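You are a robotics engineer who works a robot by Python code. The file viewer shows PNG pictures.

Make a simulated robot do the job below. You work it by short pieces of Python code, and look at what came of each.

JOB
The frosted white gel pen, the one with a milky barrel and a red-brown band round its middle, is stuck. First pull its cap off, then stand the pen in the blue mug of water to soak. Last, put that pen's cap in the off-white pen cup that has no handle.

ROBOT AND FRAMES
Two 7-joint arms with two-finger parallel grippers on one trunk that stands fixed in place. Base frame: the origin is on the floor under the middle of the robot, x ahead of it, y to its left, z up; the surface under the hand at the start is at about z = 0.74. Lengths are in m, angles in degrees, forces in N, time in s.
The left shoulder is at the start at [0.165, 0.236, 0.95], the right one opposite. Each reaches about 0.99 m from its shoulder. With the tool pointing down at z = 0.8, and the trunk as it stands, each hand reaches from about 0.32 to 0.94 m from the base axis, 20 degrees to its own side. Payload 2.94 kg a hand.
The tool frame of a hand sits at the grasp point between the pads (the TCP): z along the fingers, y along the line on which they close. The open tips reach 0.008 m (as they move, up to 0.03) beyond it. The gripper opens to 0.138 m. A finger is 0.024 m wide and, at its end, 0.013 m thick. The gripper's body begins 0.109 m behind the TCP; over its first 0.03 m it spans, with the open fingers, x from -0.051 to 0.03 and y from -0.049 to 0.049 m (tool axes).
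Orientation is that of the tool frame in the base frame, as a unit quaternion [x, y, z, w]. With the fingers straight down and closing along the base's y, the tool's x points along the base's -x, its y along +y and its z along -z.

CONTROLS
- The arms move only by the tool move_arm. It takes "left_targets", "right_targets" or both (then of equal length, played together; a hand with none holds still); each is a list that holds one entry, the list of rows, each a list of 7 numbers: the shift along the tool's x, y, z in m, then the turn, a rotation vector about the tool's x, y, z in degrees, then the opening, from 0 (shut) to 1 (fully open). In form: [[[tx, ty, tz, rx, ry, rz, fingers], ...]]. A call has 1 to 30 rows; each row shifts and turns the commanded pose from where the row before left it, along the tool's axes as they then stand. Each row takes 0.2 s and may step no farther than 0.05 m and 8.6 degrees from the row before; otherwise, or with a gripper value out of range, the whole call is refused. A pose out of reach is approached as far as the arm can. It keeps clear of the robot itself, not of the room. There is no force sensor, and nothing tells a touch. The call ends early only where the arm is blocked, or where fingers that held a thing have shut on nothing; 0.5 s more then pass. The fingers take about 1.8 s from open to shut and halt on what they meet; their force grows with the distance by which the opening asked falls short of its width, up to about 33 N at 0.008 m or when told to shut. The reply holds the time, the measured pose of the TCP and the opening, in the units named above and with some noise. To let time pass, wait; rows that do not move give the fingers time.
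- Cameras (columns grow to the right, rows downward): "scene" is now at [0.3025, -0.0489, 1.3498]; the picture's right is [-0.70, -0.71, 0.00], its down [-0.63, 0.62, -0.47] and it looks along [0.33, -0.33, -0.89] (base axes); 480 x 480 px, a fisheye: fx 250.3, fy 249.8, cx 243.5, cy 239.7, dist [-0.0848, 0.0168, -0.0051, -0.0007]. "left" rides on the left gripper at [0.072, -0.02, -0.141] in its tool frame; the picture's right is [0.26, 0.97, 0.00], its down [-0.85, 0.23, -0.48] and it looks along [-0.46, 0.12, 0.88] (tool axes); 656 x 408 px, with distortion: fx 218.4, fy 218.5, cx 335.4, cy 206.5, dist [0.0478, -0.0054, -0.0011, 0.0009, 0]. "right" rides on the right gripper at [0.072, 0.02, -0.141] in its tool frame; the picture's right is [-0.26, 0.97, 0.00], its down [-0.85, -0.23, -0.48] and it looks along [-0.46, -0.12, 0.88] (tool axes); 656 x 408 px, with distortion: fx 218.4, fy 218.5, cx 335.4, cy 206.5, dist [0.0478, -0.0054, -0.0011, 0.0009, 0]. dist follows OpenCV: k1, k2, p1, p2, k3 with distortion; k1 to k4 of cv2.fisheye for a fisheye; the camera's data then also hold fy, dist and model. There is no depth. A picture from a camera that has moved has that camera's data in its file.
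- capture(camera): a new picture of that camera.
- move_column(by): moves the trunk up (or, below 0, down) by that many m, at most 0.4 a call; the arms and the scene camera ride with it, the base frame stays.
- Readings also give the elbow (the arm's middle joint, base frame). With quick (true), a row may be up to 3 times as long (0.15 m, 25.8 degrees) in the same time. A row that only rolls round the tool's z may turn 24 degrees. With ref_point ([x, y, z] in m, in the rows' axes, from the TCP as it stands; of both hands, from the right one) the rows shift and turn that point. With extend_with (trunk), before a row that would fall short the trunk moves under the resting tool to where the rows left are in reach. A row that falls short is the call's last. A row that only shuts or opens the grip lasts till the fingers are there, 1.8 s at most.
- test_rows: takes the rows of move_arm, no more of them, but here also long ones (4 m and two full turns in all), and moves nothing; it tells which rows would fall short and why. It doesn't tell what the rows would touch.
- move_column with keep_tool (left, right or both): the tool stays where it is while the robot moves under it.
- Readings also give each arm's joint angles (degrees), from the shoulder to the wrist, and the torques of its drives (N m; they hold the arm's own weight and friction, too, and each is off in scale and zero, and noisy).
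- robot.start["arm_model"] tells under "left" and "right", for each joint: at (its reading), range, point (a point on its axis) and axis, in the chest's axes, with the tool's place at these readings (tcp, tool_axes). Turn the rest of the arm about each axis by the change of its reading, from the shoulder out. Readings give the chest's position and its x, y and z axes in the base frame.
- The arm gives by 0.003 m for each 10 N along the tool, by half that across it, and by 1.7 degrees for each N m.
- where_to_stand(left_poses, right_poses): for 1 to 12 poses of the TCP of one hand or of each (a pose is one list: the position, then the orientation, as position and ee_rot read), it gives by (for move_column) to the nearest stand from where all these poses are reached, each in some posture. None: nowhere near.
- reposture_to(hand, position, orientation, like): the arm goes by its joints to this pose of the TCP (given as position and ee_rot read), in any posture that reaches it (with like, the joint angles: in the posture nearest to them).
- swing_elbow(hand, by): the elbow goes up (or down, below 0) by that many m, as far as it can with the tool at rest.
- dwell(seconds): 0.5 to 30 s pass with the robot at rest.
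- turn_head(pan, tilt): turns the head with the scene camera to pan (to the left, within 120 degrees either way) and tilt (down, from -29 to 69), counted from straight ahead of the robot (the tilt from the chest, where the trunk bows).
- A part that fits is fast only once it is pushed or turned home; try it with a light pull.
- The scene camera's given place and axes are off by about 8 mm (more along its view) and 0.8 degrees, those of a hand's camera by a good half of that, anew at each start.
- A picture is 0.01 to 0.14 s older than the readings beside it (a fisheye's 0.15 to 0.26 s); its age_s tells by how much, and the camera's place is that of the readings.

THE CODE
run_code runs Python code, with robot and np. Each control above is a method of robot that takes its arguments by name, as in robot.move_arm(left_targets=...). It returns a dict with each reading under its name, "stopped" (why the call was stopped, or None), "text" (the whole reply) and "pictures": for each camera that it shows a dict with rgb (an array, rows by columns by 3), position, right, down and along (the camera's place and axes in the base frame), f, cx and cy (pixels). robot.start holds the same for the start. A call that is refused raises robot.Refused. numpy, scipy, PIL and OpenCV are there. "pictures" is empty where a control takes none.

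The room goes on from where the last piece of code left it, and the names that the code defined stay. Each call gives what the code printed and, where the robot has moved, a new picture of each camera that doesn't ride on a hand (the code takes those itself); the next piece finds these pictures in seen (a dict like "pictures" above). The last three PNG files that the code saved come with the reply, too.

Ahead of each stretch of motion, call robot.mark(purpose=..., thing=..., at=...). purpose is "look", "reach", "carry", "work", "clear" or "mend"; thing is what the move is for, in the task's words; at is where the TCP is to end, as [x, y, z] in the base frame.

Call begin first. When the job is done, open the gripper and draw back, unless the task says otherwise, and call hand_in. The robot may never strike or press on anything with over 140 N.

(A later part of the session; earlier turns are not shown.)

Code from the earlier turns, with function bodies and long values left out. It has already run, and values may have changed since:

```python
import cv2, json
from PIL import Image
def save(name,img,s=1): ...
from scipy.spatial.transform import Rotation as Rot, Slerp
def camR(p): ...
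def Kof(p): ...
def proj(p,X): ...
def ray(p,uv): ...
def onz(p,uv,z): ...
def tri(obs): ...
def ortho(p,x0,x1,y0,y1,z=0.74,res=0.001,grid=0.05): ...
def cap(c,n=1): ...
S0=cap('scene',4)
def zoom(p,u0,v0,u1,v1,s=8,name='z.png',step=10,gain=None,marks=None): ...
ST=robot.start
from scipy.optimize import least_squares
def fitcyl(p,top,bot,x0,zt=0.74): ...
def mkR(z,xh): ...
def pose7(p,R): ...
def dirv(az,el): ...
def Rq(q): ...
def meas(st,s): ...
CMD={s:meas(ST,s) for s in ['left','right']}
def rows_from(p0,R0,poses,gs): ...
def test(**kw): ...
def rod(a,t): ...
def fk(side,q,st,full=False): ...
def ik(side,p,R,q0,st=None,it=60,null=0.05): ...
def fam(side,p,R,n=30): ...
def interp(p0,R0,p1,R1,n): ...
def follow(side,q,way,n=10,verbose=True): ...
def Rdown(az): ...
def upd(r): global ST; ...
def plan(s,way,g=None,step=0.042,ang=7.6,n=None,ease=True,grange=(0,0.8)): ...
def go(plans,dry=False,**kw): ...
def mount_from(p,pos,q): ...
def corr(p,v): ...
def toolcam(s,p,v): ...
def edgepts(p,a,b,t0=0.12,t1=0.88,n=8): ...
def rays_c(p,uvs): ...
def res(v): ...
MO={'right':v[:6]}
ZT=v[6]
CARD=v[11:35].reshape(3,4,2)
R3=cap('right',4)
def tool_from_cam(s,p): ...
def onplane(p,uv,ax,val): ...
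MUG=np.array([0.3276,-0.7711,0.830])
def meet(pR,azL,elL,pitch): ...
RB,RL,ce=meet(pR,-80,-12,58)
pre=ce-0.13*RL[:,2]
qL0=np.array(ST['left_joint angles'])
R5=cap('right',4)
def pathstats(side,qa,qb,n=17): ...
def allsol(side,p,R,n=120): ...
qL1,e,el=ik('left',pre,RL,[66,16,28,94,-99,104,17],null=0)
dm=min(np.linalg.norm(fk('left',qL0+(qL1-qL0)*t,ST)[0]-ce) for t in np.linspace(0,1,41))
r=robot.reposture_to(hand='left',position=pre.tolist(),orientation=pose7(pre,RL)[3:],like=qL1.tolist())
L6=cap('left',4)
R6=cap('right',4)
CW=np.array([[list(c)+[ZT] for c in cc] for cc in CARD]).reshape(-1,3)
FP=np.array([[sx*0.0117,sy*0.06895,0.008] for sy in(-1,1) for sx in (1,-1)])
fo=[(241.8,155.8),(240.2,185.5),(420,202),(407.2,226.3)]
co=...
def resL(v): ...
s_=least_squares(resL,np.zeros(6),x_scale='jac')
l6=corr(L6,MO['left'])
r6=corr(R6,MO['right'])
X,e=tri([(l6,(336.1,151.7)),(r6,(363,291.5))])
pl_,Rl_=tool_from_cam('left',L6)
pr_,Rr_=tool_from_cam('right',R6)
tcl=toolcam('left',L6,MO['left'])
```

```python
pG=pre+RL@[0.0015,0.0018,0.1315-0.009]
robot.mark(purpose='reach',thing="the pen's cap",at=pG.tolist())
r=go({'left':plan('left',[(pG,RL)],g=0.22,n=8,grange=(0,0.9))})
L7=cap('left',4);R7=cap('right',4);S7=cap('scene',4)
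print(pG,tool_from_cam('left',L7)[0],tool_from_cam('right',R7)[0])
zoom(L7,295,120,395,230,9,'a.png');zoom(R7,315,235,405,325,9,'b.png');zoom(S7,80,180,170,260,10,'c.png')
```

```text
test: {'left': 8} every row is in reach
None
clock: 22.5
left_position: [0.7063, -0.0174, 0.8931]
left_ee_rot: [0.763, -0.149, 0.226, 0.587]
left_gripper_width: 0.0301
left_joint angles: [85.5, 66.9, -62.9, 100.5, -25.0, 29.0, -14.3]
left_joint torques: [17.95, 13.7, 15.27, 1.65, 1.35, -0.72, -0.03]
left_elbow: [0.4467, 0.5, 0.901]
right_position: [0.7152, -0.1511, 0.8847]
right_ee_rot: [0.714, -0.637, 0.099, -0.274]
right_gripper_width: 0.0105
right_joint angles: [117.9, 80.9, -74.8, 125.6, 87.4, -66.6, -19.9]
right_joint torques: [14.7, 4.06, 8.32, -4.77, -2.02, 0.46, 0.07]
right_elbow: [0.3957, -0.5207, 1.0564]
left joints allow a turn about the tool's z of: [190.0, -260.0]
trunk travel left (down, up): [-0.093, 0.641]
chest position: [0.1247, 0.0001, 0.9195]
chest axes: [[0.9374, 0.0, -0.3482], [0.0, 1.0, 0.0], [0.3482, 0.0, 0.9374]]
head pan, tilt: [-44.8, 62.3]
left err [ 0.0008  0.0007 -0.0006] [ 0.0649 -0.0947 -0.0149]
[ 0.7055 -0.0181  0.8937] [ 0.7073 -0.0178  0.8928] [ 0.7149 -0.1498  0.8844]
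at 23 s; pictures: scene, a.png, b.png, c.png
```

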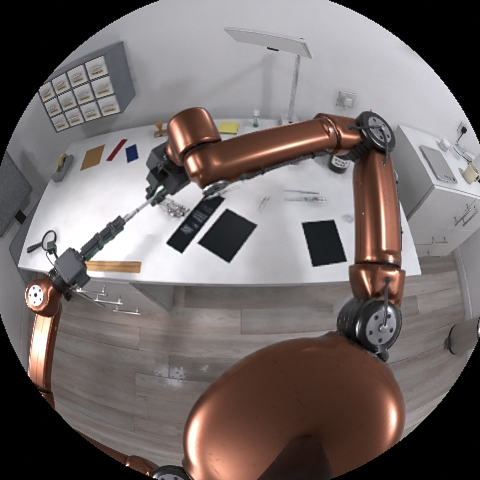

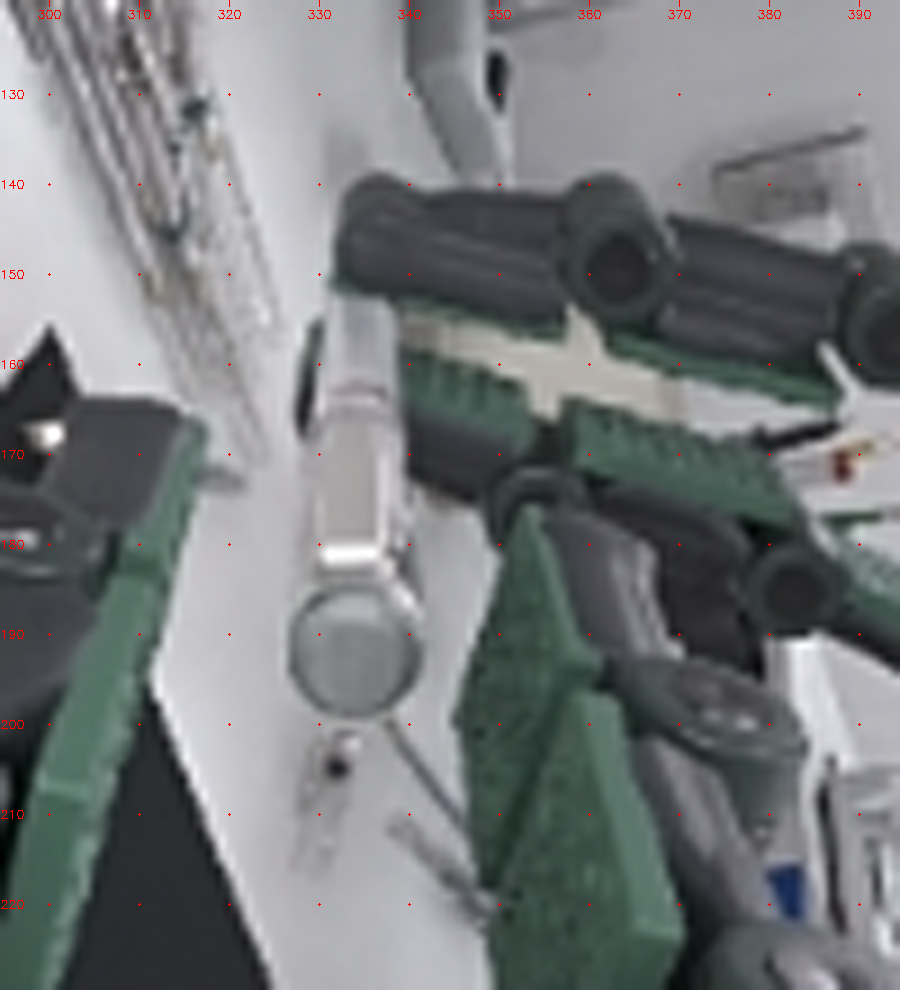

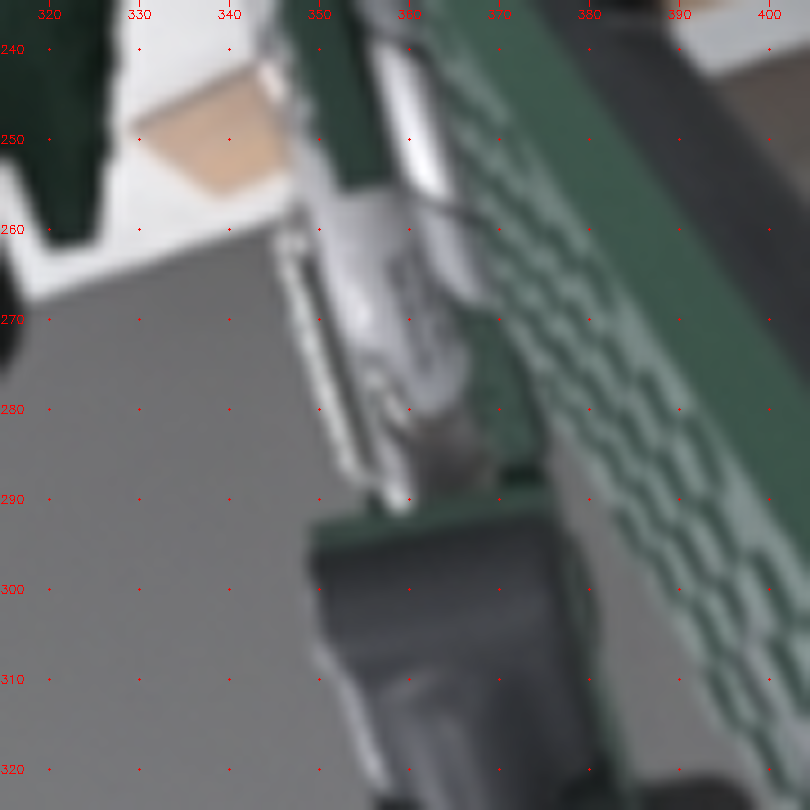

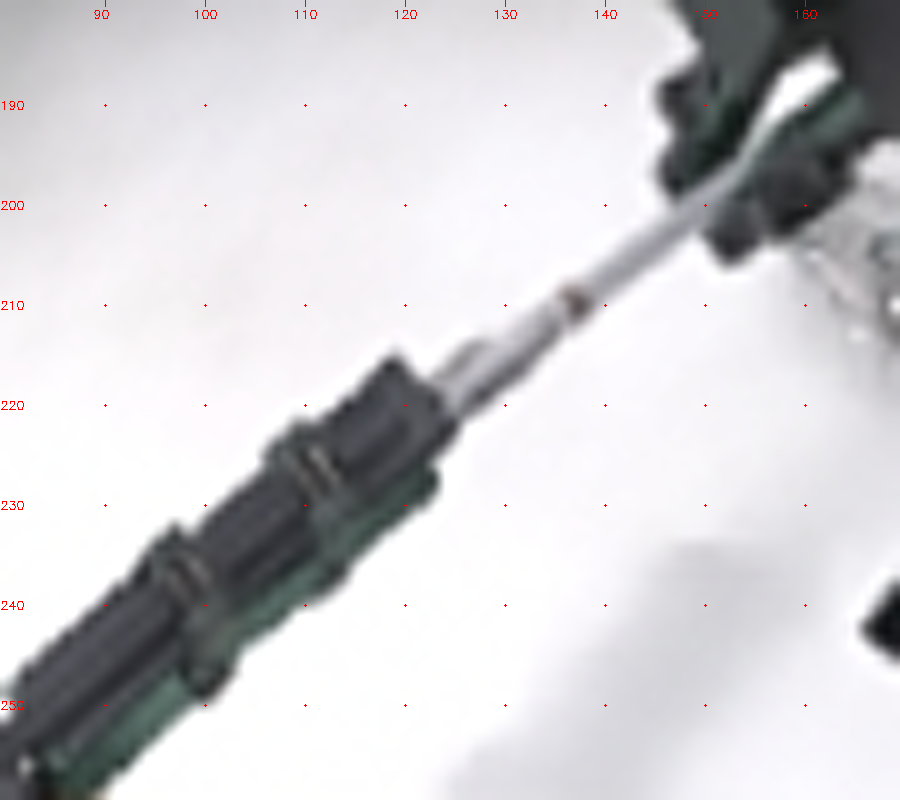

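```python
l7=corr(L7,MO['left']);r7=corr(R7,MO['right'])
pl_,Rl_=tool_from_cam('left',L7);pr_,Rr_=tool_from_cam('right',R7)
print('tips',onplane(tcl,(317.8,167),0,0.0117),onplane(tcl,(353,175.5),0,0.0117),onplane(tcl,(345,199.3),0,-0.0117),onplane(tcl,(317.8,167),2,0.0285),onplane(tcl,(353,175.5),2,0.0285))
X,e=tri([(l7,(334,192)),(r7,(363,291.5))]);print(X,e,Rl_.T@(X-pl_),Rr_.T@(X-pr_))
print(onplane(tcl,(334,192),2,0.010),onplane(tcl,(334.6,156.5),2,0.118))
for u in [(349,292.7),(376,288.5),(369.5,268)]:
    d=ray(r7,u); o=Rl_.T@(r7['position']-pl_); d=Rl_.T@d
    for y in (0.015,-0.015): print(u,y,o+d*(y-o[1])/d[1])
```

```text
tips [ 0.0117 -0.0153  0.0276] [0.0117 0.0153 0.0296] [-0.0117  0.0151  0.0294] [ 0.0114 -0.0153  0.0285] [0.0121 0.0151 0.0285]
[ 0.708  -0.0296  0.892 ] [0.0008538245615011935, 0.0008538245615011545] [-0.0003  0.0021  0.0116] [-0.1186 -0.0023  0.0221]
[0.0013 0.0016 0.01  ] [-0.0009  0.0015  0.118 ]
(349, 292.7) 0.015 [0.0101 0.015  0.0282]
(349, 292.7) -0.015 [ 0.0172 -0.015  -0.0075]
(376, 288.5) 0.015 [-0.0152  0.015   0.0272]
(376, 288.5) -0.015 [-0.0135 -0.015  -0.0087]
(369.5, 268) 0.015 [-0.0144  0.015   0.0537]
(369.5, 268) -0.015 [-0.0125 -0.015   0.0234]
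at 23 s; pictures: none, as the robot has not moved
```

```python
pG=pG+RL@[-0.0005,0.0014,0.0015]
rows=rows_from(*CMD['left'],[(pG,RL)]*3,[0.15,0,0])
r=go({'left':(rows,[(pG,RL)])})
L8=cap('left',2)
if r and 0.008<r['left_gripper_width']<0.016 and r['right_gripper_width']>0.009:
    poses=[(pG-RL[:,2]*d,RL) for d in [0.002,0.005,0.009,0.014,0.021,0.032,0.047,0.064,0.078,0.085]]
    robot.mark(purpose='work',thing="the pen's cap",at=poses[-1][0].tolist())
    r=go({'left':(rows_from(*CMD['left'],poses,[0]*len(poses)),poses)})
L9=cap('left',4);R9=cap('right',4);S9=cap('scene',4)
zoom(L9,295,120,395,230,9,'a.png');zoom(R9,295,145,415,345,5,'b.png');zoom(S9,60,180,170,280,9,'c.png')
```

```text
test: {'left': 3} every row is in reach
None
clock: 23.7
left_position: [0.7055, -0.0196, 0.894]
left_ee_rot: [0.762, -0.149, 0.226, 0.588]
left_gripper_width: 0.0125
left_joint angles: [85.6, 66.9, -63.0, 100.6, -25.1, 28.8, -14.2]
left_joint torques: [17.05, 12.91, 14.97, 1.49, 1.1, -0.48, -0.09]
left_elbow: [0.4467, 0.5, 0.901]
right_position: [0.7153, -0.1512, 0.8843]
right_ee_rot: [0.713, -0.638, 0.101, -0.273]
right_gripper_width: 0.0105
right_joint angles: [118.0, 80.7, -74.8, 125.6, 87.3, -66.9, -19.8]
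right_joint torques: [15.98, 3.02, 9.05, -4.07, -2.19, 0.71, 0.11]
right_elbow: [0.3958, -0.5165, 1.0555]
left joints allow a turn about the tool's z of: [190.0, -260.0]
trunk travel left (down, up): [-0.093, 0.641]
chest position: [0.1247, 0.0001, 0.9195]
chest axes: [[0.9374, 0.0, -0.3482], [0.0, 1.0, 0.0], [0.3482, 0.0, 0.9374]]
head pan, tilt: [-44.8, 62.3]
left err [ 0.0008  0.0003 -0.0003] [-0.0899 -0.1036 -0.0577]
test: {'left': 10} every row is in reach
stopped in row 10 (left hand): the held thing left the tool; the commanded pose is now the measured one
clock: 26.2
left_position: [0.6906, 0.0617, 0.9118]
left_ee_rot: [0.763, -0.147, 0.226, 0.587]
left_gripper_width: 0.0
left_joint angles: [78.5, 76.5, -55.5, 103.1, -20.6, 36.5, -17.4]
left_joint torques: [15.54, 16.25, 15.44, 0.97, 1.46, -0.44, -0.18]
left_elbow: [0.3945, 0.5464, 0.9126]
right_position: [0.7151, -0.1507, 0.8846]
right_ee_rot: [0.713, -0.637, 0.1, -0.275]
right_gripper_width: 0.0105
right_joint angles: [117.9, 80.8, -74.8, 125.7, 87.4, -66.7, -19.8]
right_joint torques: [15.35, 3.41, 8.5, -4.74, -2.05, 0.4, 0.04]
right_elbow: [0.3936, -0.5179, 1.0557]
left joints allow a turn about the tool's z of: [190.0, -250.0]
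trunk travel left (down, up): [-0.092, 0.642]
chest position: [0.1247, 0.0002, 0.9195]
chest axes: [[0.9374, -0.0001, -0.3482], [0.0001, 1.0, -0.0001], [0.3482, 0.0, 0.9374]]
head pan, tilt: [-44.8, 62.3]
stopped in row 10 (left hand): the held thing left the tool; the commanded pose is now the measured one
left err [ 0.0004 -0.0003 -0.0001] [0.0132 0.0399 0.16  ]
at 26 s; pictures: scene, a.png, b.png, c.png
```

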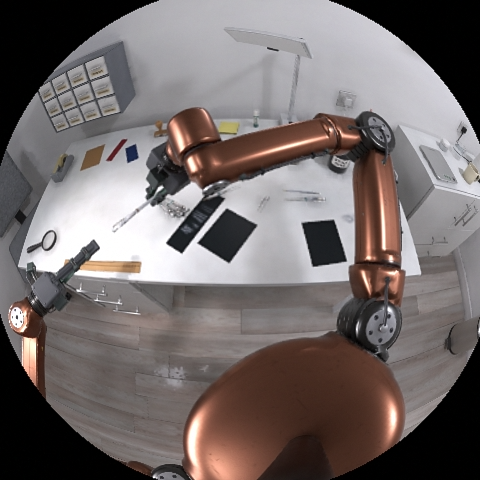

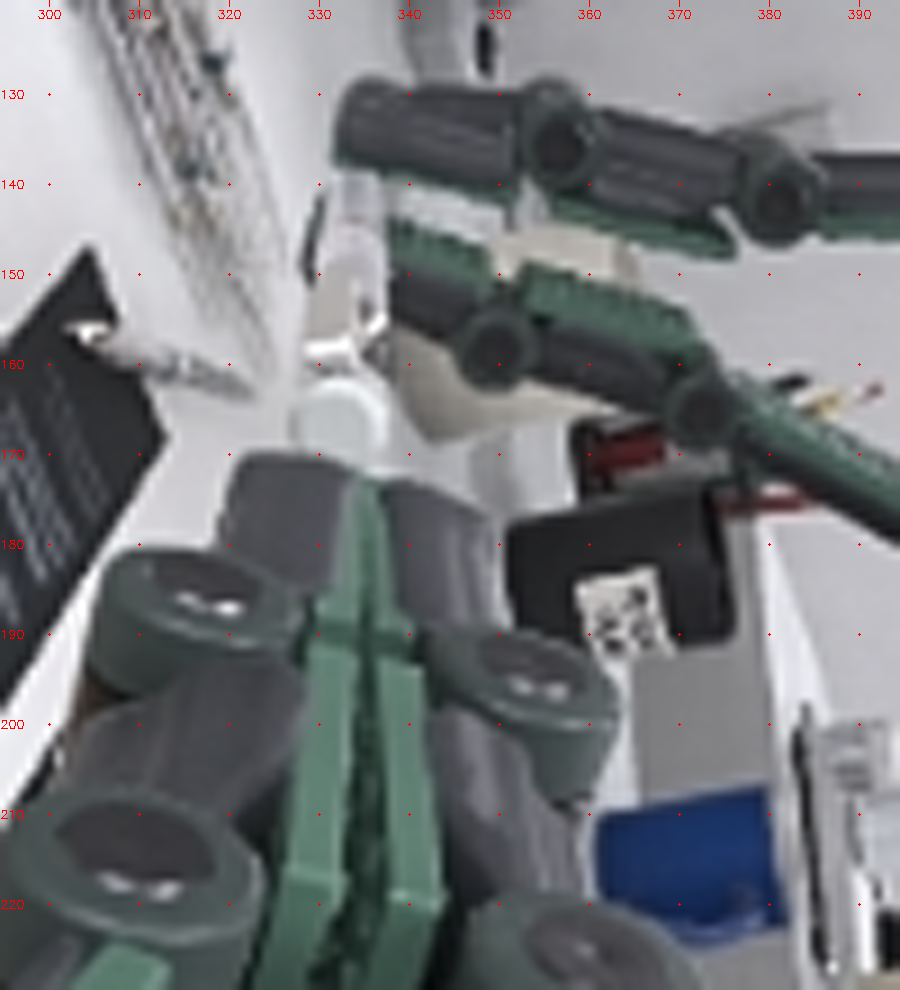

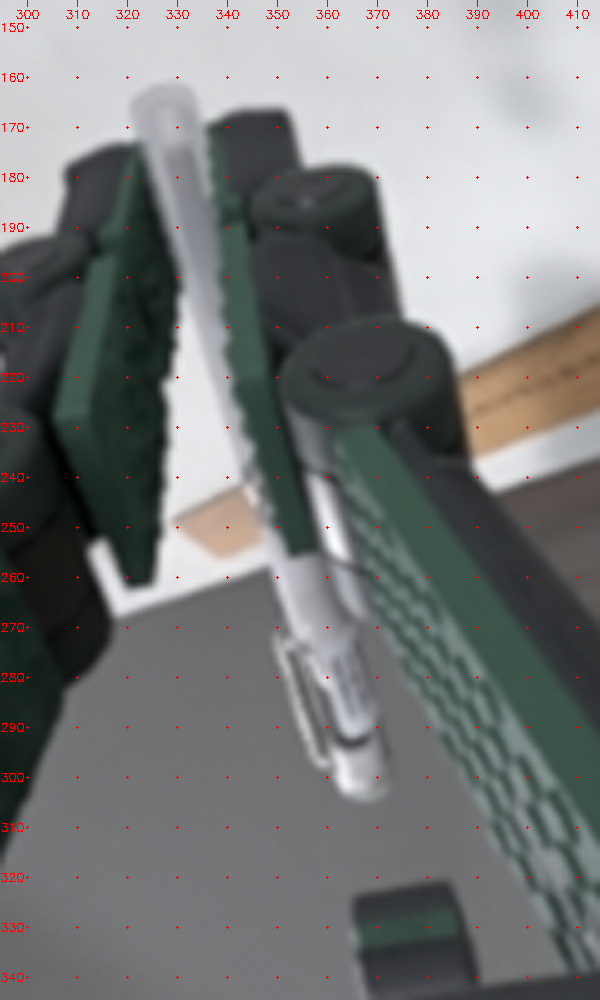

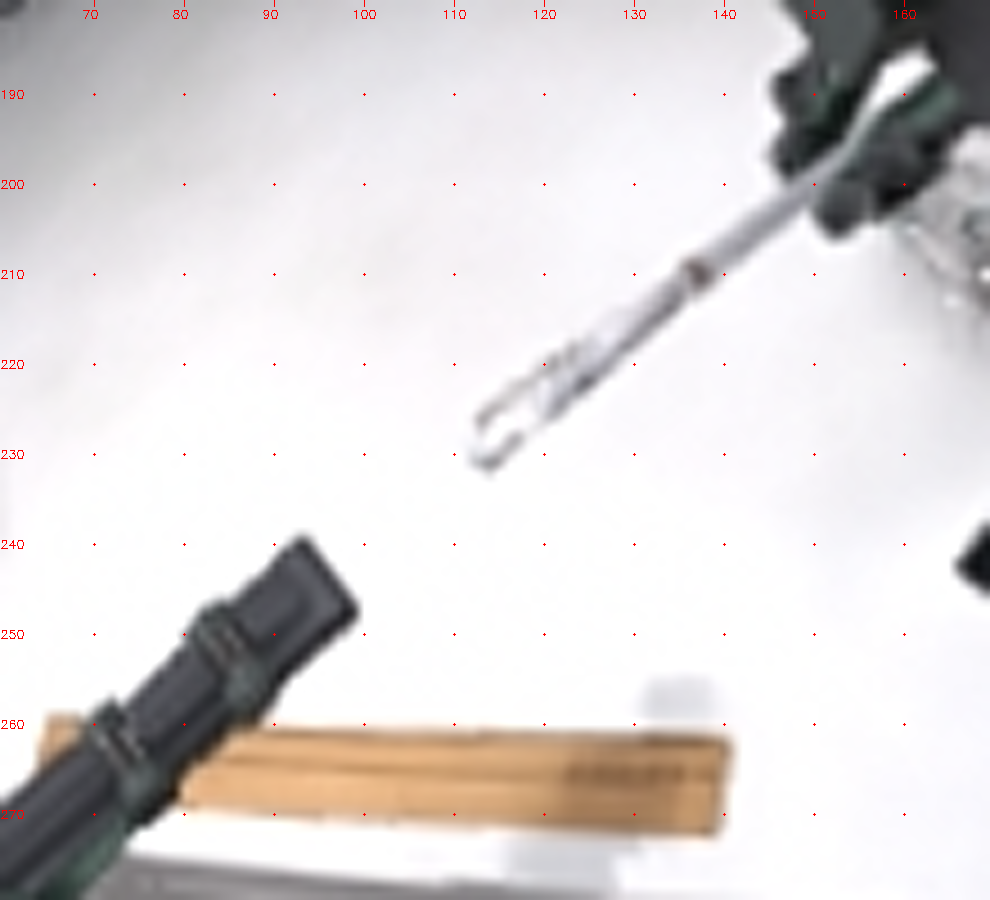

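```python
CMD['left']=tool_from_cam('left',L9)
zoom(L8,295,120,395,250,8,'a.png')
l9=corr(L9,MO['left']);r9=corr(R9,MO['right'])
pl_,Rl_=tool_from_cam('left',L9);pr_,Rr_=tool_from_cam('right',R9)
X,e=tri([(l9,(332,167)),(r9,(367.3,301.5))]);print(X,e,Rl_.T@(X-pl_),Rr_.T@(X-pr_))
print(tool_from_cam('left',L8)[0],pG,pl_,pr_, np.degrees(Rot.from_matrix(RL.T@Rl_).as_rotvec()),np.degrees(Rot.from_matrix(RB.T@Rr_).as_rotvec()))
def toolview(s,p,z=0.024,x0=-0.16,x1=0.03,w=0.02,res=0.00015):
    tc=toolcam(s,p,MO[s]); X,Y=np.meshgrid(np.arange(x1,x0,-res),np.arange(-w,w,res))
    uv=proj(tc,np.stack([X.ravel(),Y.ravel(),np.full(X.size,z)],1)).astype(np.float32)
    im=cv2.remap(p['rgb'],uv[:,0].reshape(X.shape),uv[:,1].reshape(X.shape),cv2.INTER_CUBIC)
    for gx in np.arange(-0.15,0.03,0.01):
        c=int((x1-gx)/res); cv2.putText(im,'%d'%round(gx*1000),(c-12,12),0,0.4,(255,0,0)); cv2.circle(im,(c,int(w/res)),1,(255,0,0),-1)
    return im
R9=cap('right',10)
save('b.png',np.vstack([toolview('right',p) for p in (R3,R5,R7,R9)]))
S9=cap('scene',10);zoom(S9,100,185,170,240,14,'c.png',gain=(120,255))
```

```text
[ 0.7032 -0.0131  0.8943] [0.00035808615334741726, 0.00035808615334719846] [-0.0013 -0.0008  0.0781] [-0.1354 -0.0001  0.022 ]
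[ 0.7058 -0.0187  0.8949] [ 0.7047 -0.0199  0.8943] [0.6904 0.0619 0.9119] [ 0.7149 -0.1494  0.8842] [ 0.0689  0.136  -0.0172] [0.048  0.0513 0.2001]
at 26 s; pictures: a.png, b.png, c.png
```

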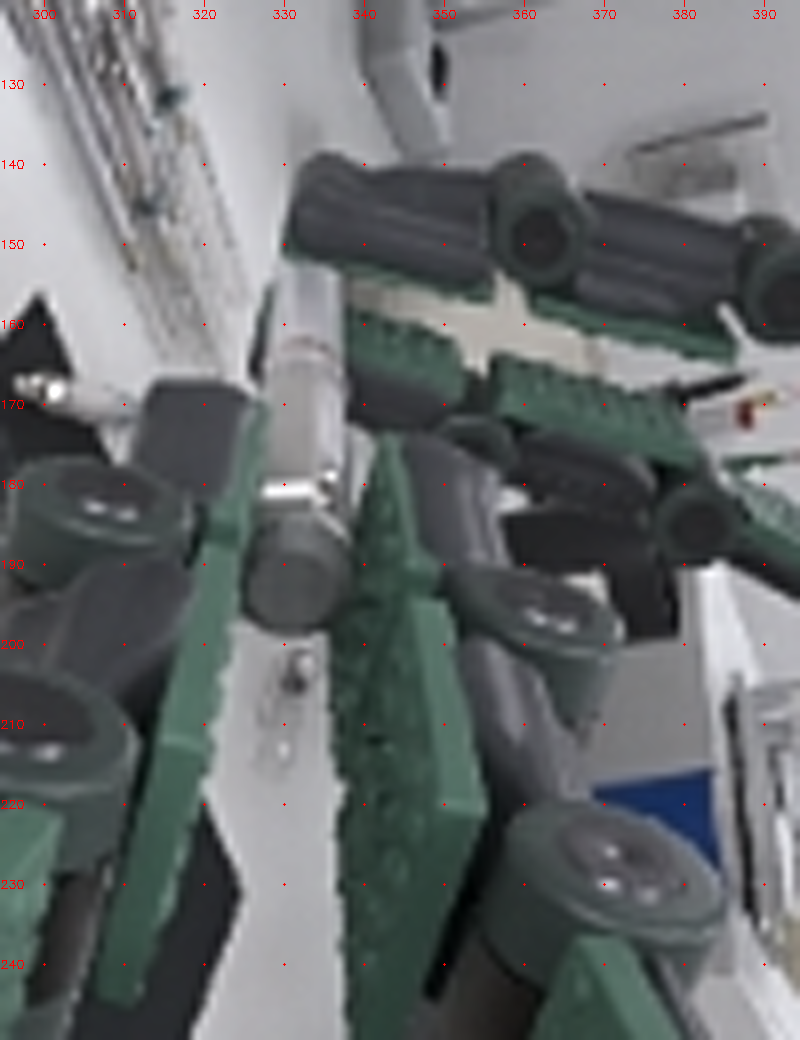

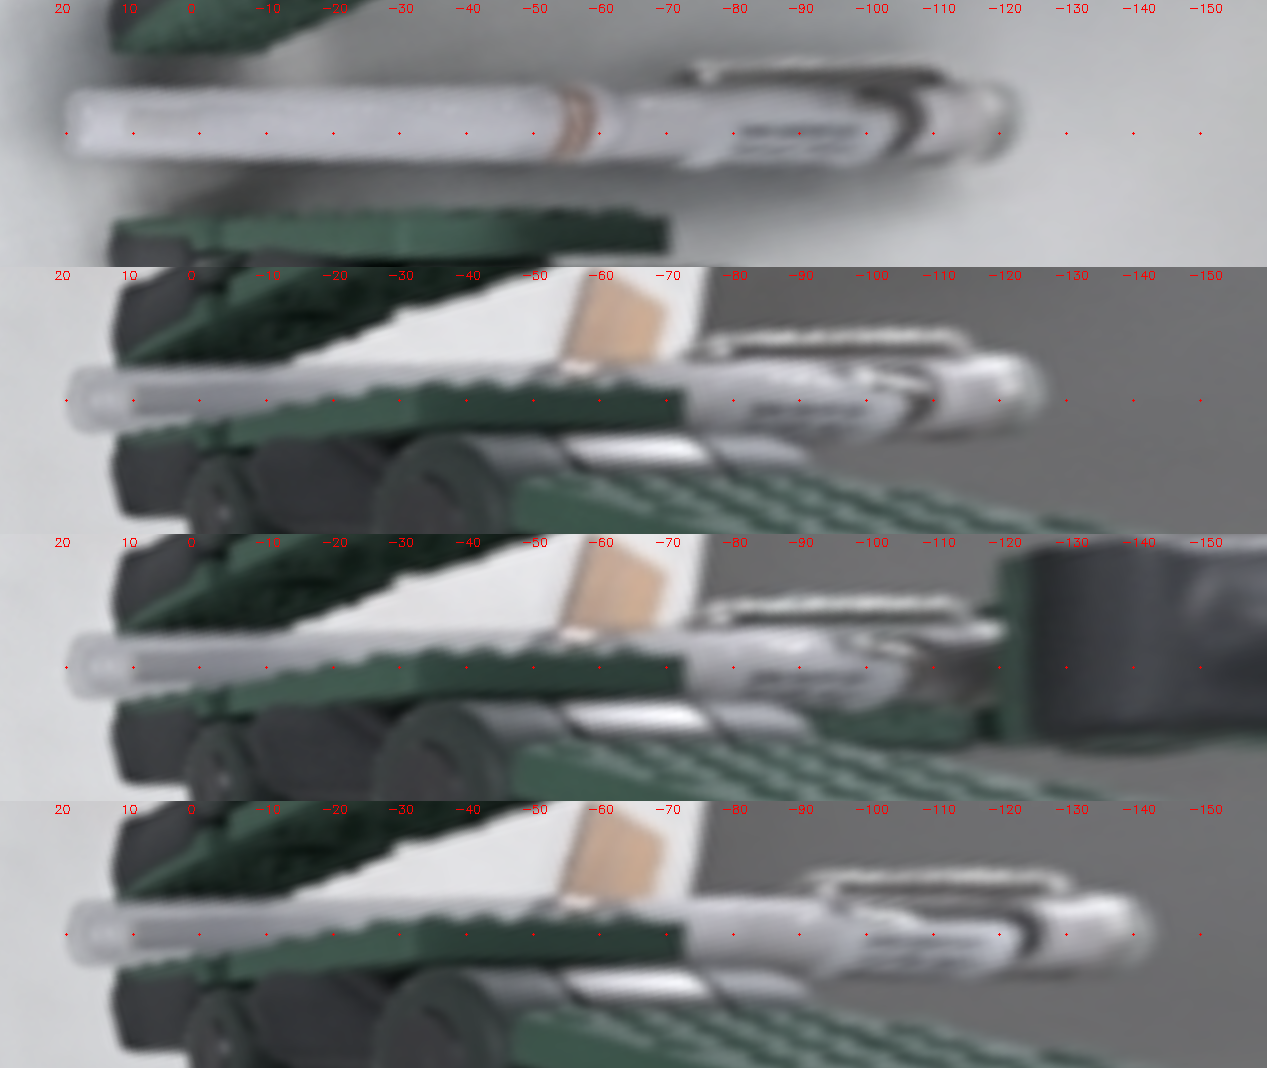

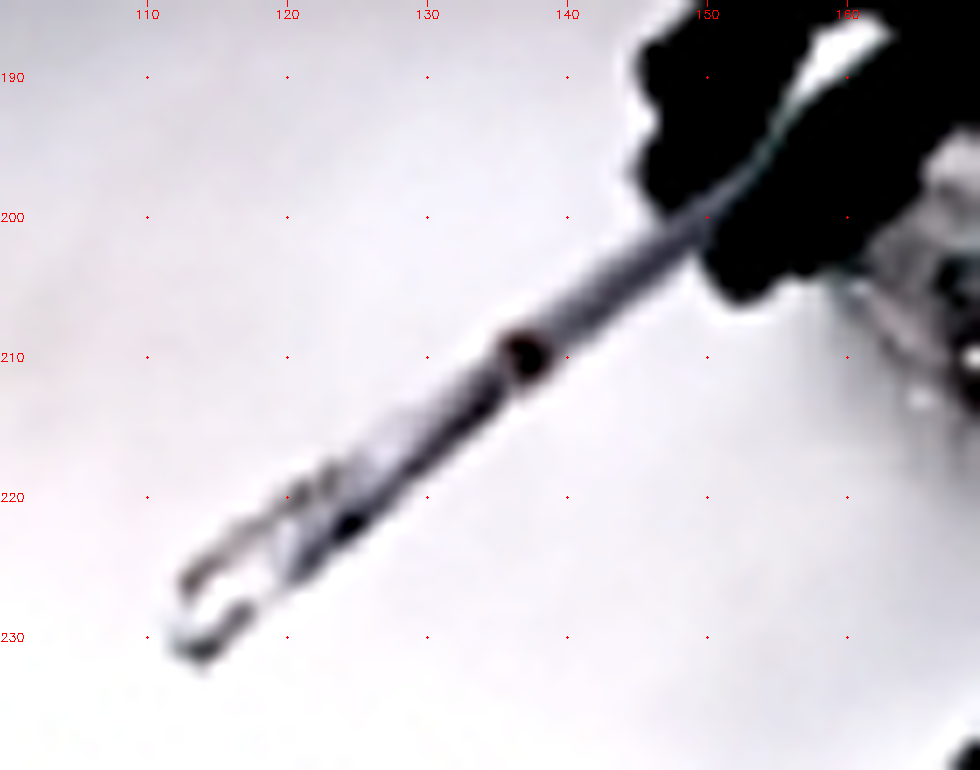

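```python
CMD['left']=(pl_,RL)
pG=pl_+RL@[-0.0012,-0.0004,0.0781-0.004]
robot.mark(purpose='mend',thing="the pen's cap",at=pG.tolist())
fr=[0.04,0.12,0.24,0.40,0.60,0.80,0.94,1.0]
poses=[(pl_+(pG-pl_)*f,RL) for f in fr]
r=go({'left':(rows_from(*CMD['left'],poses,[0.22]*len(poses)),poses)})
L10=cap('left',4);R10=cap('right',4);S10=cap('scene',4)
print(pG,tool_from_cam('left',L10)[0],tool_from_cam('right',R10)[0])
ax=np.array([[0,0,z] for z in (0.004,0.05,0.128)])
zoom(L10,295,120,395,230,9,'a.png',marks=proj(tcl,ax));zoom(R10,315,235,405,325,9,'b.png');zoom(S10,80,180,170,260,10,'c.png')
```

```text
test: {'left': 8} every row is in reach
None
clock: 28.4
left_position: [0.7028, -0.0089, 0.8934]
left_ee_rot: [0.763, -0.148, 0.226, 0.587]
left_gripper_width: 0.0302
left_joint angles: [84.1, 67.7, -61.1, 100.9, -26.0, 30.0, -13.4]
left_joint torques: [17.34, 13.18, 15.11, 1.8, 1.24, -0.83, 0.01]
left_elbow: [0.4388, 0.5036, 0.8968]
right_position: [0.7151, -0.1507, 0.8847]
right_ee_rot: [0.713, -0.637, 0.1, -0.275]
right_gripper_width: 0.0105
right_joint angles: [117.9, 80.8, -74.8, 125.7, 87.4, -66.7, -19.8]
right_joint torques: [14.74, 4.03, 8.44, -4.78, -2.03, 0.39, 0.04]
right_elbow: [0.3936, -0.5179, 1.0557]
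left joints allow a turn about the tool's z of: [190.0, -260.0]
trunk travel left (down, up): [-0.092, 0.642]
chest position: [0.1247, 0.0001, 0.9195]
chest axes: [[0.9374, 0.0, -0.3482], [0.0, 1.0, 0.0], [0.3482, 0.0, 0.9374]]
head pan, tilt: [-44.8, 62.3]
left err [ 0.0006  0.0005 -0.0021] [ 0.0391 -0.0274  0.0725]
[ 0.7022 -0.0094  0.8955] [ 0.7032 -0.0079  0.8946] [ 0.7148 -0.1494  0.8845]
at 28 s; pictures: scene, a.png, b.png, c.png
```

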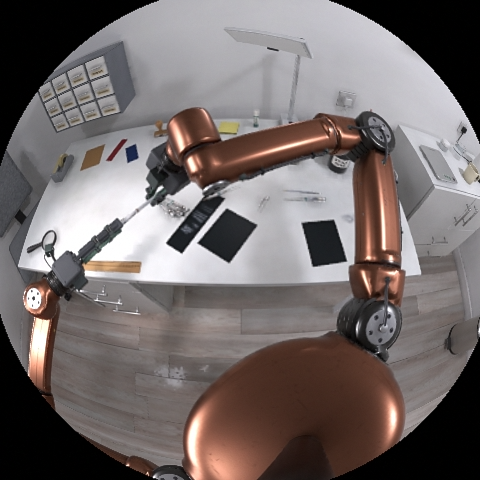

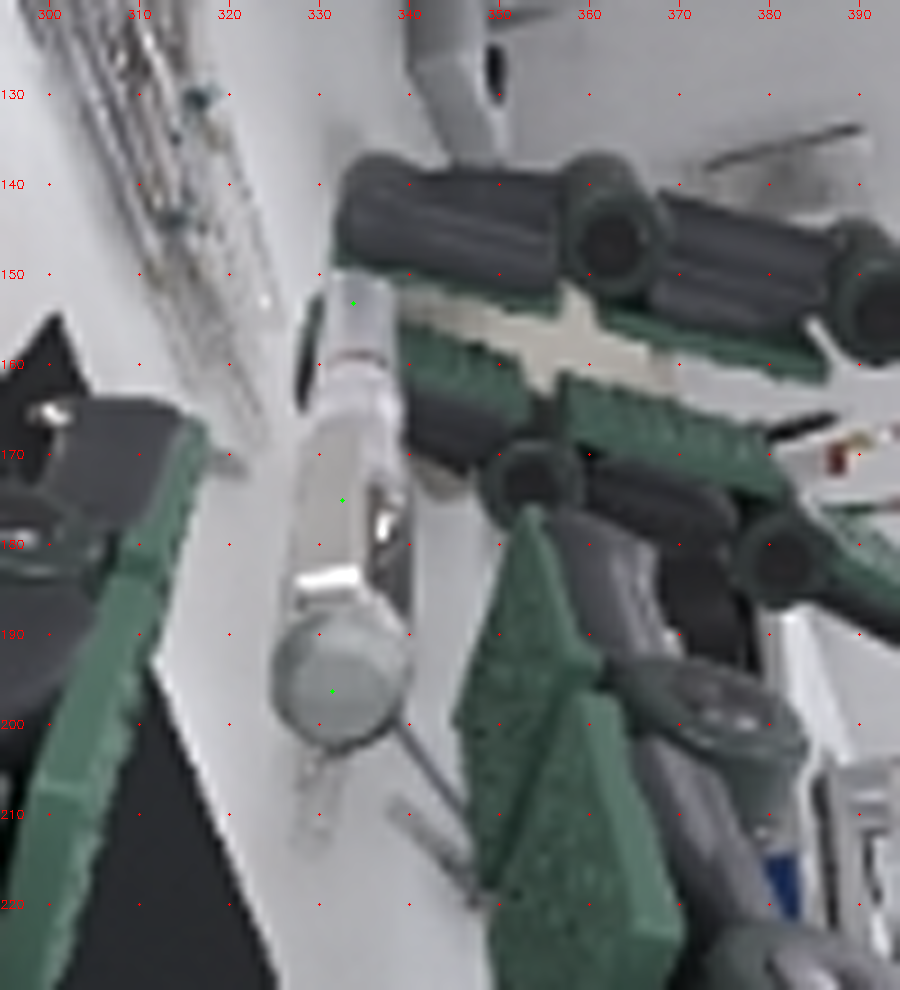

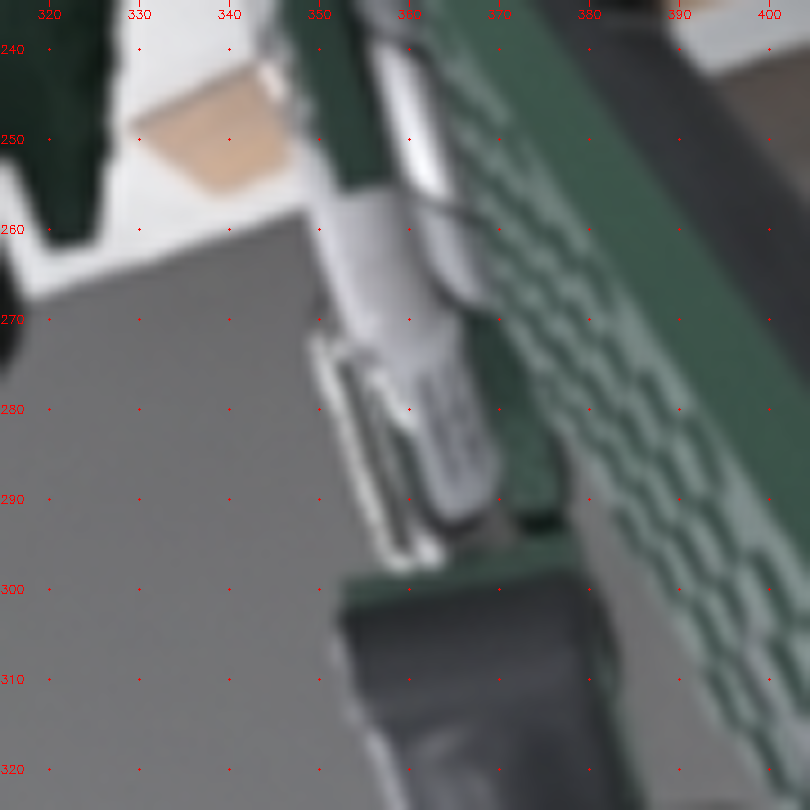

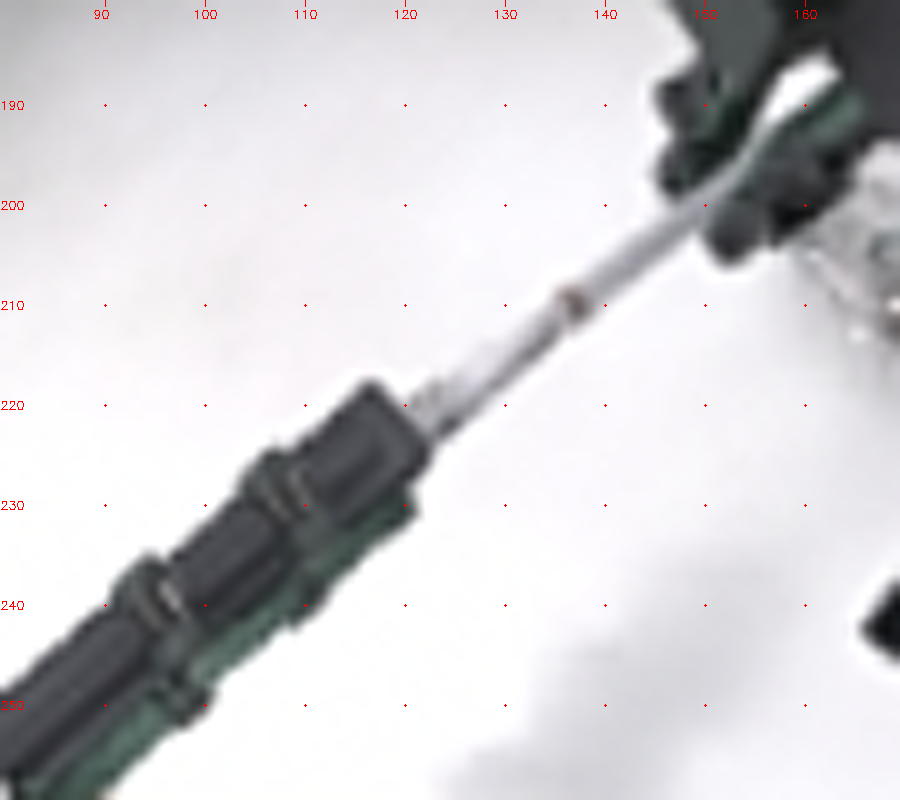

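```python
r=go({'left':([[0,0,0,0,0,0,0]]*3,[(pG,RL)])})
L11=cap('left',4);R11=cap('right',4)
poses=[(pG-RL[:,2]*d,RL) for d in [0.0015,0.0035,0.0055,0.0075,0.009]]
robot.mark(purpose='work',thing="the pen's cap",at=(pG-RL[:,2]*0.06).tolist())
r=go({'left':(rows_from(*CMD['left'],poses,[0]*len(poses)),poses)})
L12=cap('left',4);R12=cap('right',4)
print(RL.T@(tool_from_cam('left',L12)[0]-tool_from_cam('left',L11)[0]),RL.T@(tool_from_cam('right',R12)[0]-tool_from_cam('right',R11)[0]))
def pair(ps,box,s,name):
    ims=[]
    for p in ps: zoom(p,*box,s,'/tmp/t.png'); ims.append(np.array(Image.open('/tmp/t.png')))
    save(name,np.hstack(ims))
pair([L11,L12],(305,135,375,225),10,'a.png');pair([R11,R12],(330,235,400,325),10,'b.png')
```

```text
test: {'left': 3} every row is in reach
None
clock: 29.7
left_position: [0.7031, -0.0099, 0.895]
left_ee_rot: [0.763, -0.148, 0.226, 0.588]
left_gripper_width: 0.0121
left_joint angles: [84.1, 67.7, -61.0, 100.8, -26.0, 30.1, -13.4]
left_joint torques: [16.76, 12.68, 14.73, 1.11, 1.18, -0.71, -0.09]
left_elbow: [0.4388, 0.5036, 0.8968]
right_position: [0.7152, -0.1507, 0.8845]
right_ee_rot: [0.713, -0.638, 0.1, -0.273]
right_gripper_width: 0.0105
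right_joint angles: [118.0, 80.7, -74.8, 125.6, 87.3, -66.8, -19.7]
right_joint torques: [15.66, 3.37, 8.82, -4.93, -2.15, 0.48, 0.06]
right_elbow: [0.3943, -0.5169, 1.0541]
left joints allow a turn about the tool's z of: [190.0, -260.0]
trunk travel left (down, up): [-0.092, 0.642]
chest position: [0.1247, 0.0001, 0.9195]
chest axes: [[0.9374, 0.0, -0.3482], [0.0, 1.0, 0.0], [0.3482, 0.0, 0.9374]]
head pan, tilt: [-44.8, 62.3]
left err [ 0.0009 -0.0005 -0.0005] [-0.0483 -0.0104  0.0467]
test: {'left': 5} every row is in reach
None
clock: 31.1
left_position: [0.7029, -0.0012, 0.8971]
left_ee_rot: [0.763, -0.147, 0.226, 0.588]
left_gripper_width: 0.0121
left_joint angles: [83.3, 68.7, -60.2, 101.3, -25.6, 30.7, -13.7]
left_joint torques: [16.4, 14.67, 15.47, 1.58, 1.2, -0.42, -0.1]
left_elbow: [0.4313, 0.5133, 0.8992]
right_position: [0.7153, -0.1502, 0.884]
right_ee_rot: [0.714, -0.637, 0.1, -0.274]
right_gripper_width: 0.0105
right_joint angles: [118.0, 80.7, -74.8, 125.7, 87.3, -66.8, -19.8]
right_joint torques: [15.07, 4.4, 8.75, -4.95, -2.19, 0.48, 0.04]
right_elbow: [0.3943, -0.5169, 1.0541]
left joints allow a turn about the tool's z of: [190.0, -260.0]
trunk travel left (down, up): [-0.092, 0.642]
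chest position: [0.1247, 0.0002, 0.9195]
chest axes: [[0.9374, 0.0, -0.3482], [0.0, 1.0, 0.0], [0.3482, 0.0, 0.9374]]
head pan, tilt: [-44.8, 62.3]
left err [ 0.0022 -0.0005 -0.0003] [-0.0742  0.0569  0.1341]
[-0.0011  0.     -0.008 ] [-0.0001  0.     -0.0003]
at 31 s; pictures: scene, a.png, t.png, b.png
```

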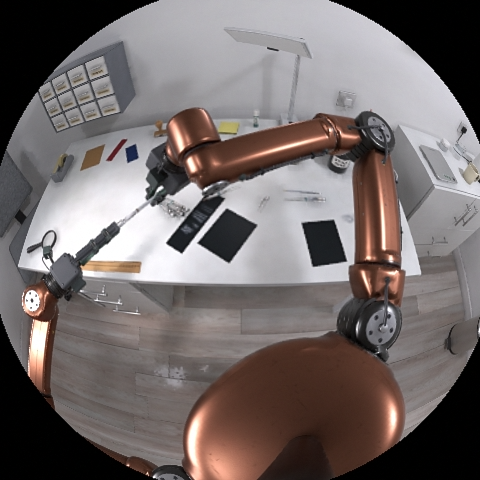

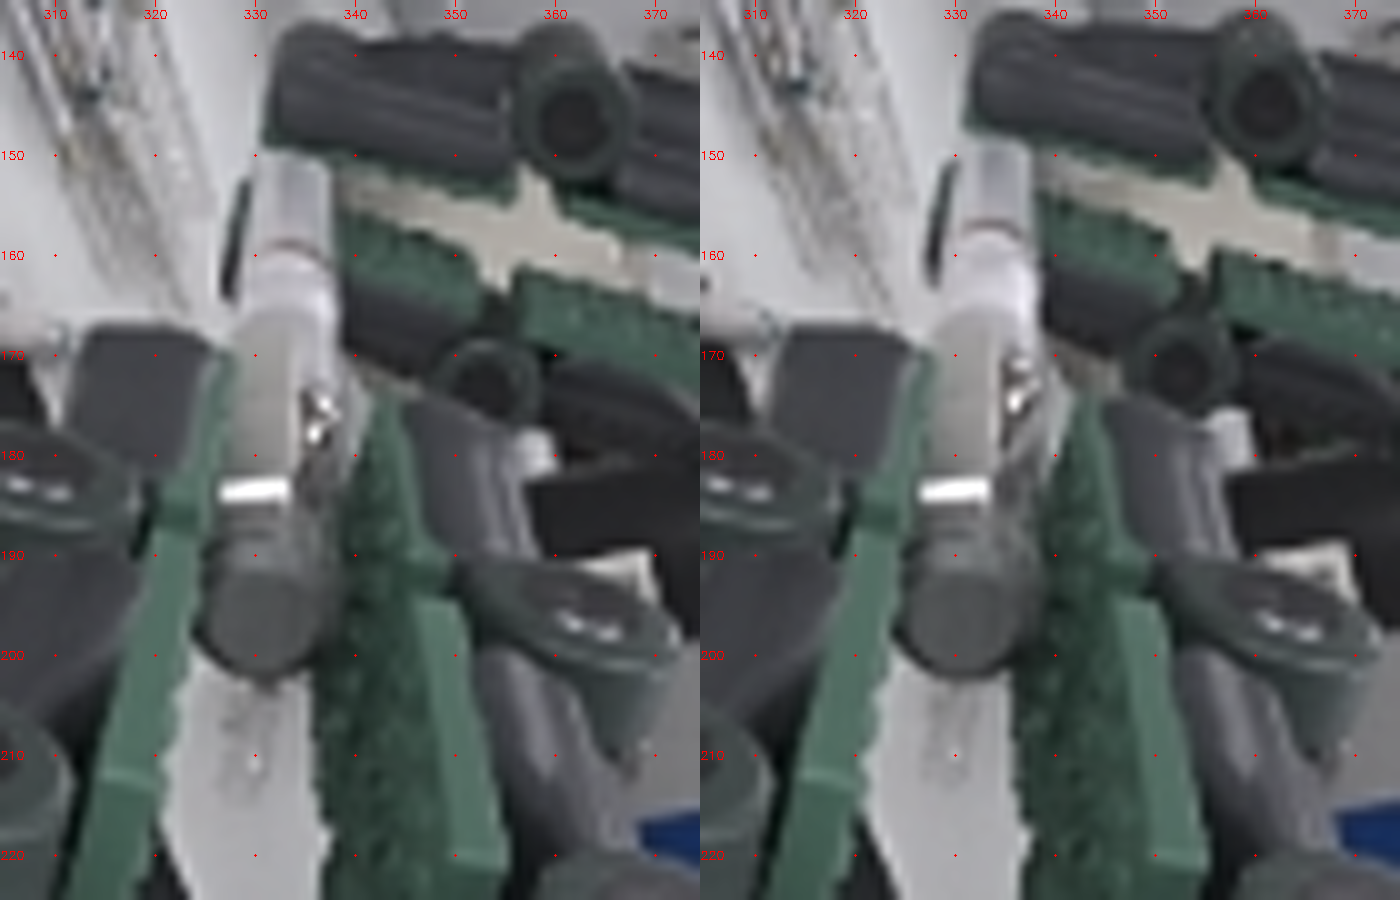

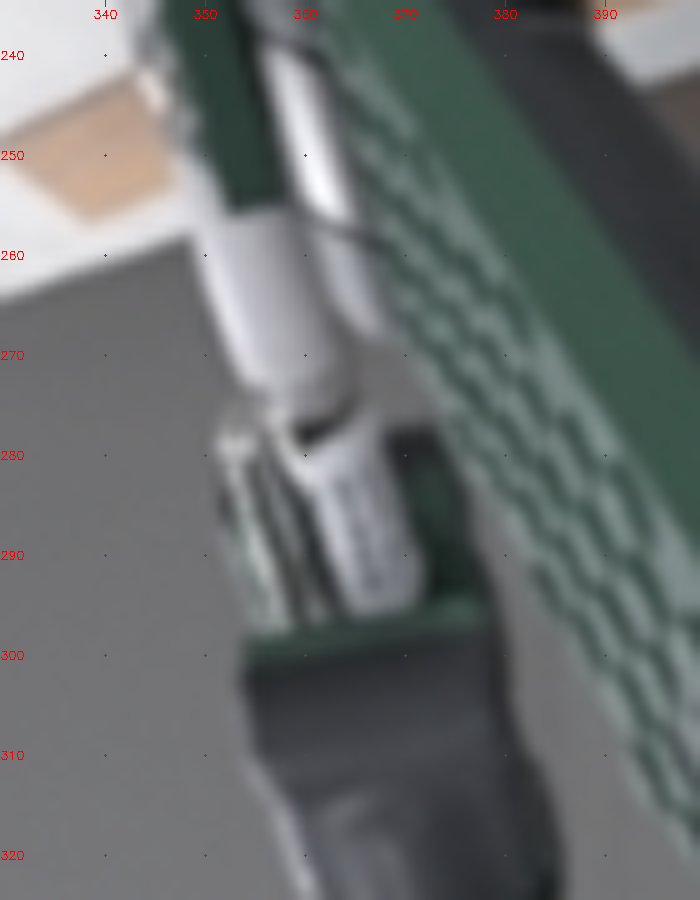

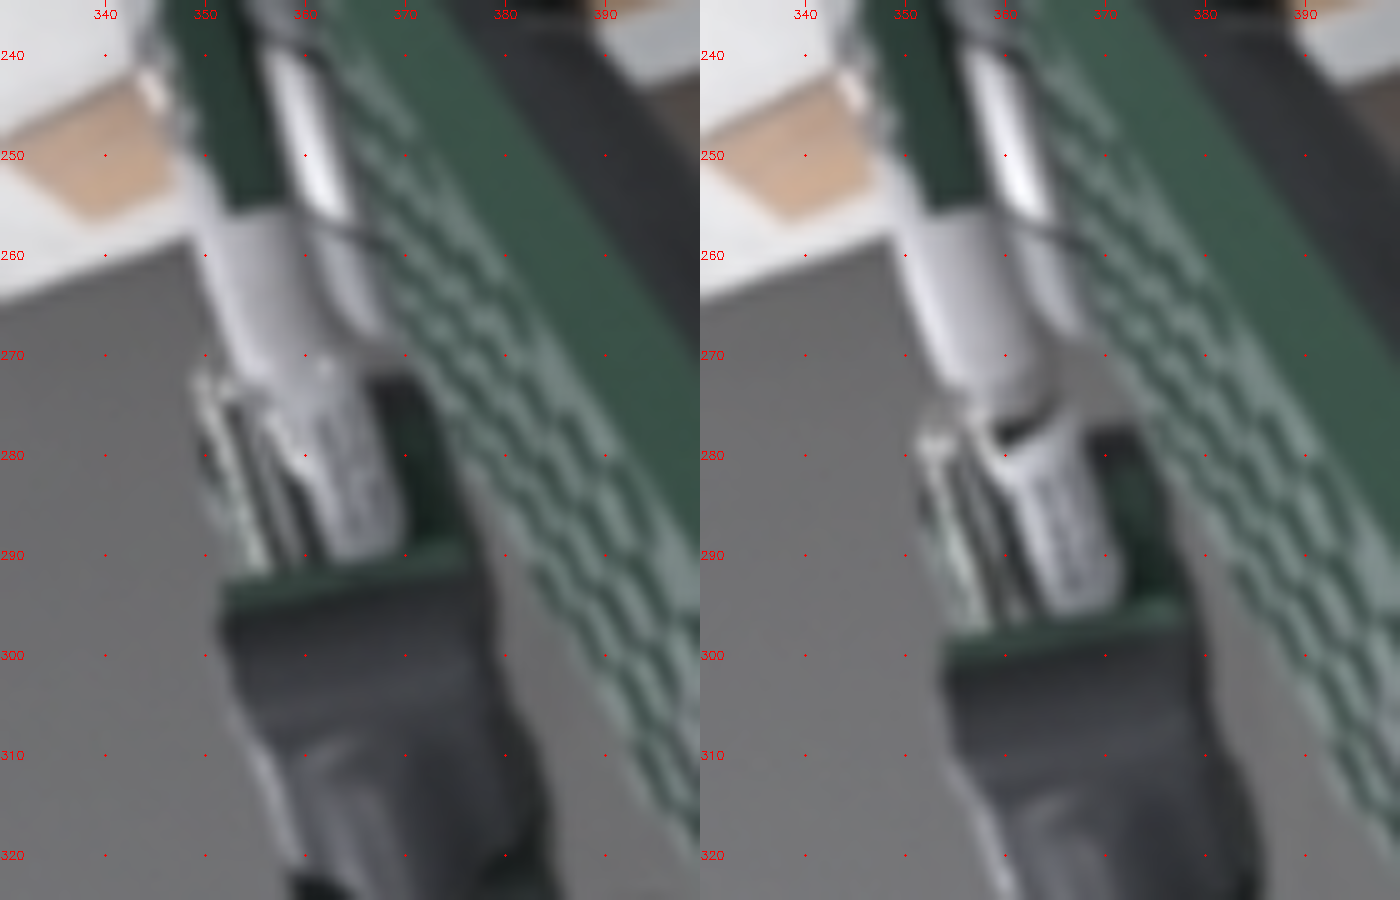

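```python
poses=[(pG-RL[:,2]*d,RL) for d in [0.012,0.016,0.021,0.027,0.035,0.044,0.050]]
r=go({'left':(rows_from(*CMD['left'],poses,[0]*len(poses)),poses)})
L13=cap('left',4);R13=cap('right',6);S13=cap('scene',6)
zoom(L13,305,125,375,215,10,'a.png');save('b.png',toolview('right',R13,z=0.0228,x0=-0.2));zoom(S13,80,185,170,260,11,'c.png')
```

```text
test: {'left': 7} every row is in reach
None
clock: 33.2
left_position: [0.6934, 0.0392, 0.9054]
left_ee_rot: [0.763, -0.147, 0.226, 0.587]
left_gripper_width: 0.0121
left_joint angles: [79.8, 73.5, -56.5, 102.6, -23.4, 34.5, -15.3]
left_joint torques: [16.17, 16.08, 15.44, 1.75, 1.41, -0.5, -0.11]
left_elbow: [0.4058, 0.5366, 0.9033]
right_position: [0.7152, -0.1505, 0.8842]
right_ee_rot: [0.713, -0.638, 0.099, -0.274]
right_gripper_width: 0.0105
right_joint angles: [117.9, 80.8, -74.8, 125.7, 87.4, -66.7, -19.8]
right_joint torques: [15.22, 3.26, 8.48, -4.88, -2.02, 0.46, 0.08]
right_elbow: [0.3945, -0.5199, 1.0526]
left joints allow a turn about the tool's z of: [190.0, -250.0]
trunk travel left (down, up): [-0.092, 0.642]
chest position: [0.1246, 0.0002, 0.9195]
chest axes: [[0.9374, 0.0, -0.3482], [0.0, 1.0, -0.0001], [0.3482, 0.0, 0.9374]]
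head pan, tilt: [-44.8, 62.3]
left err [-0.0003  0.0004 -0.0005] [0.0132 0.0399 0.16  ]
at 33 s; pictures: scene, a.png, b.png, c.png
```

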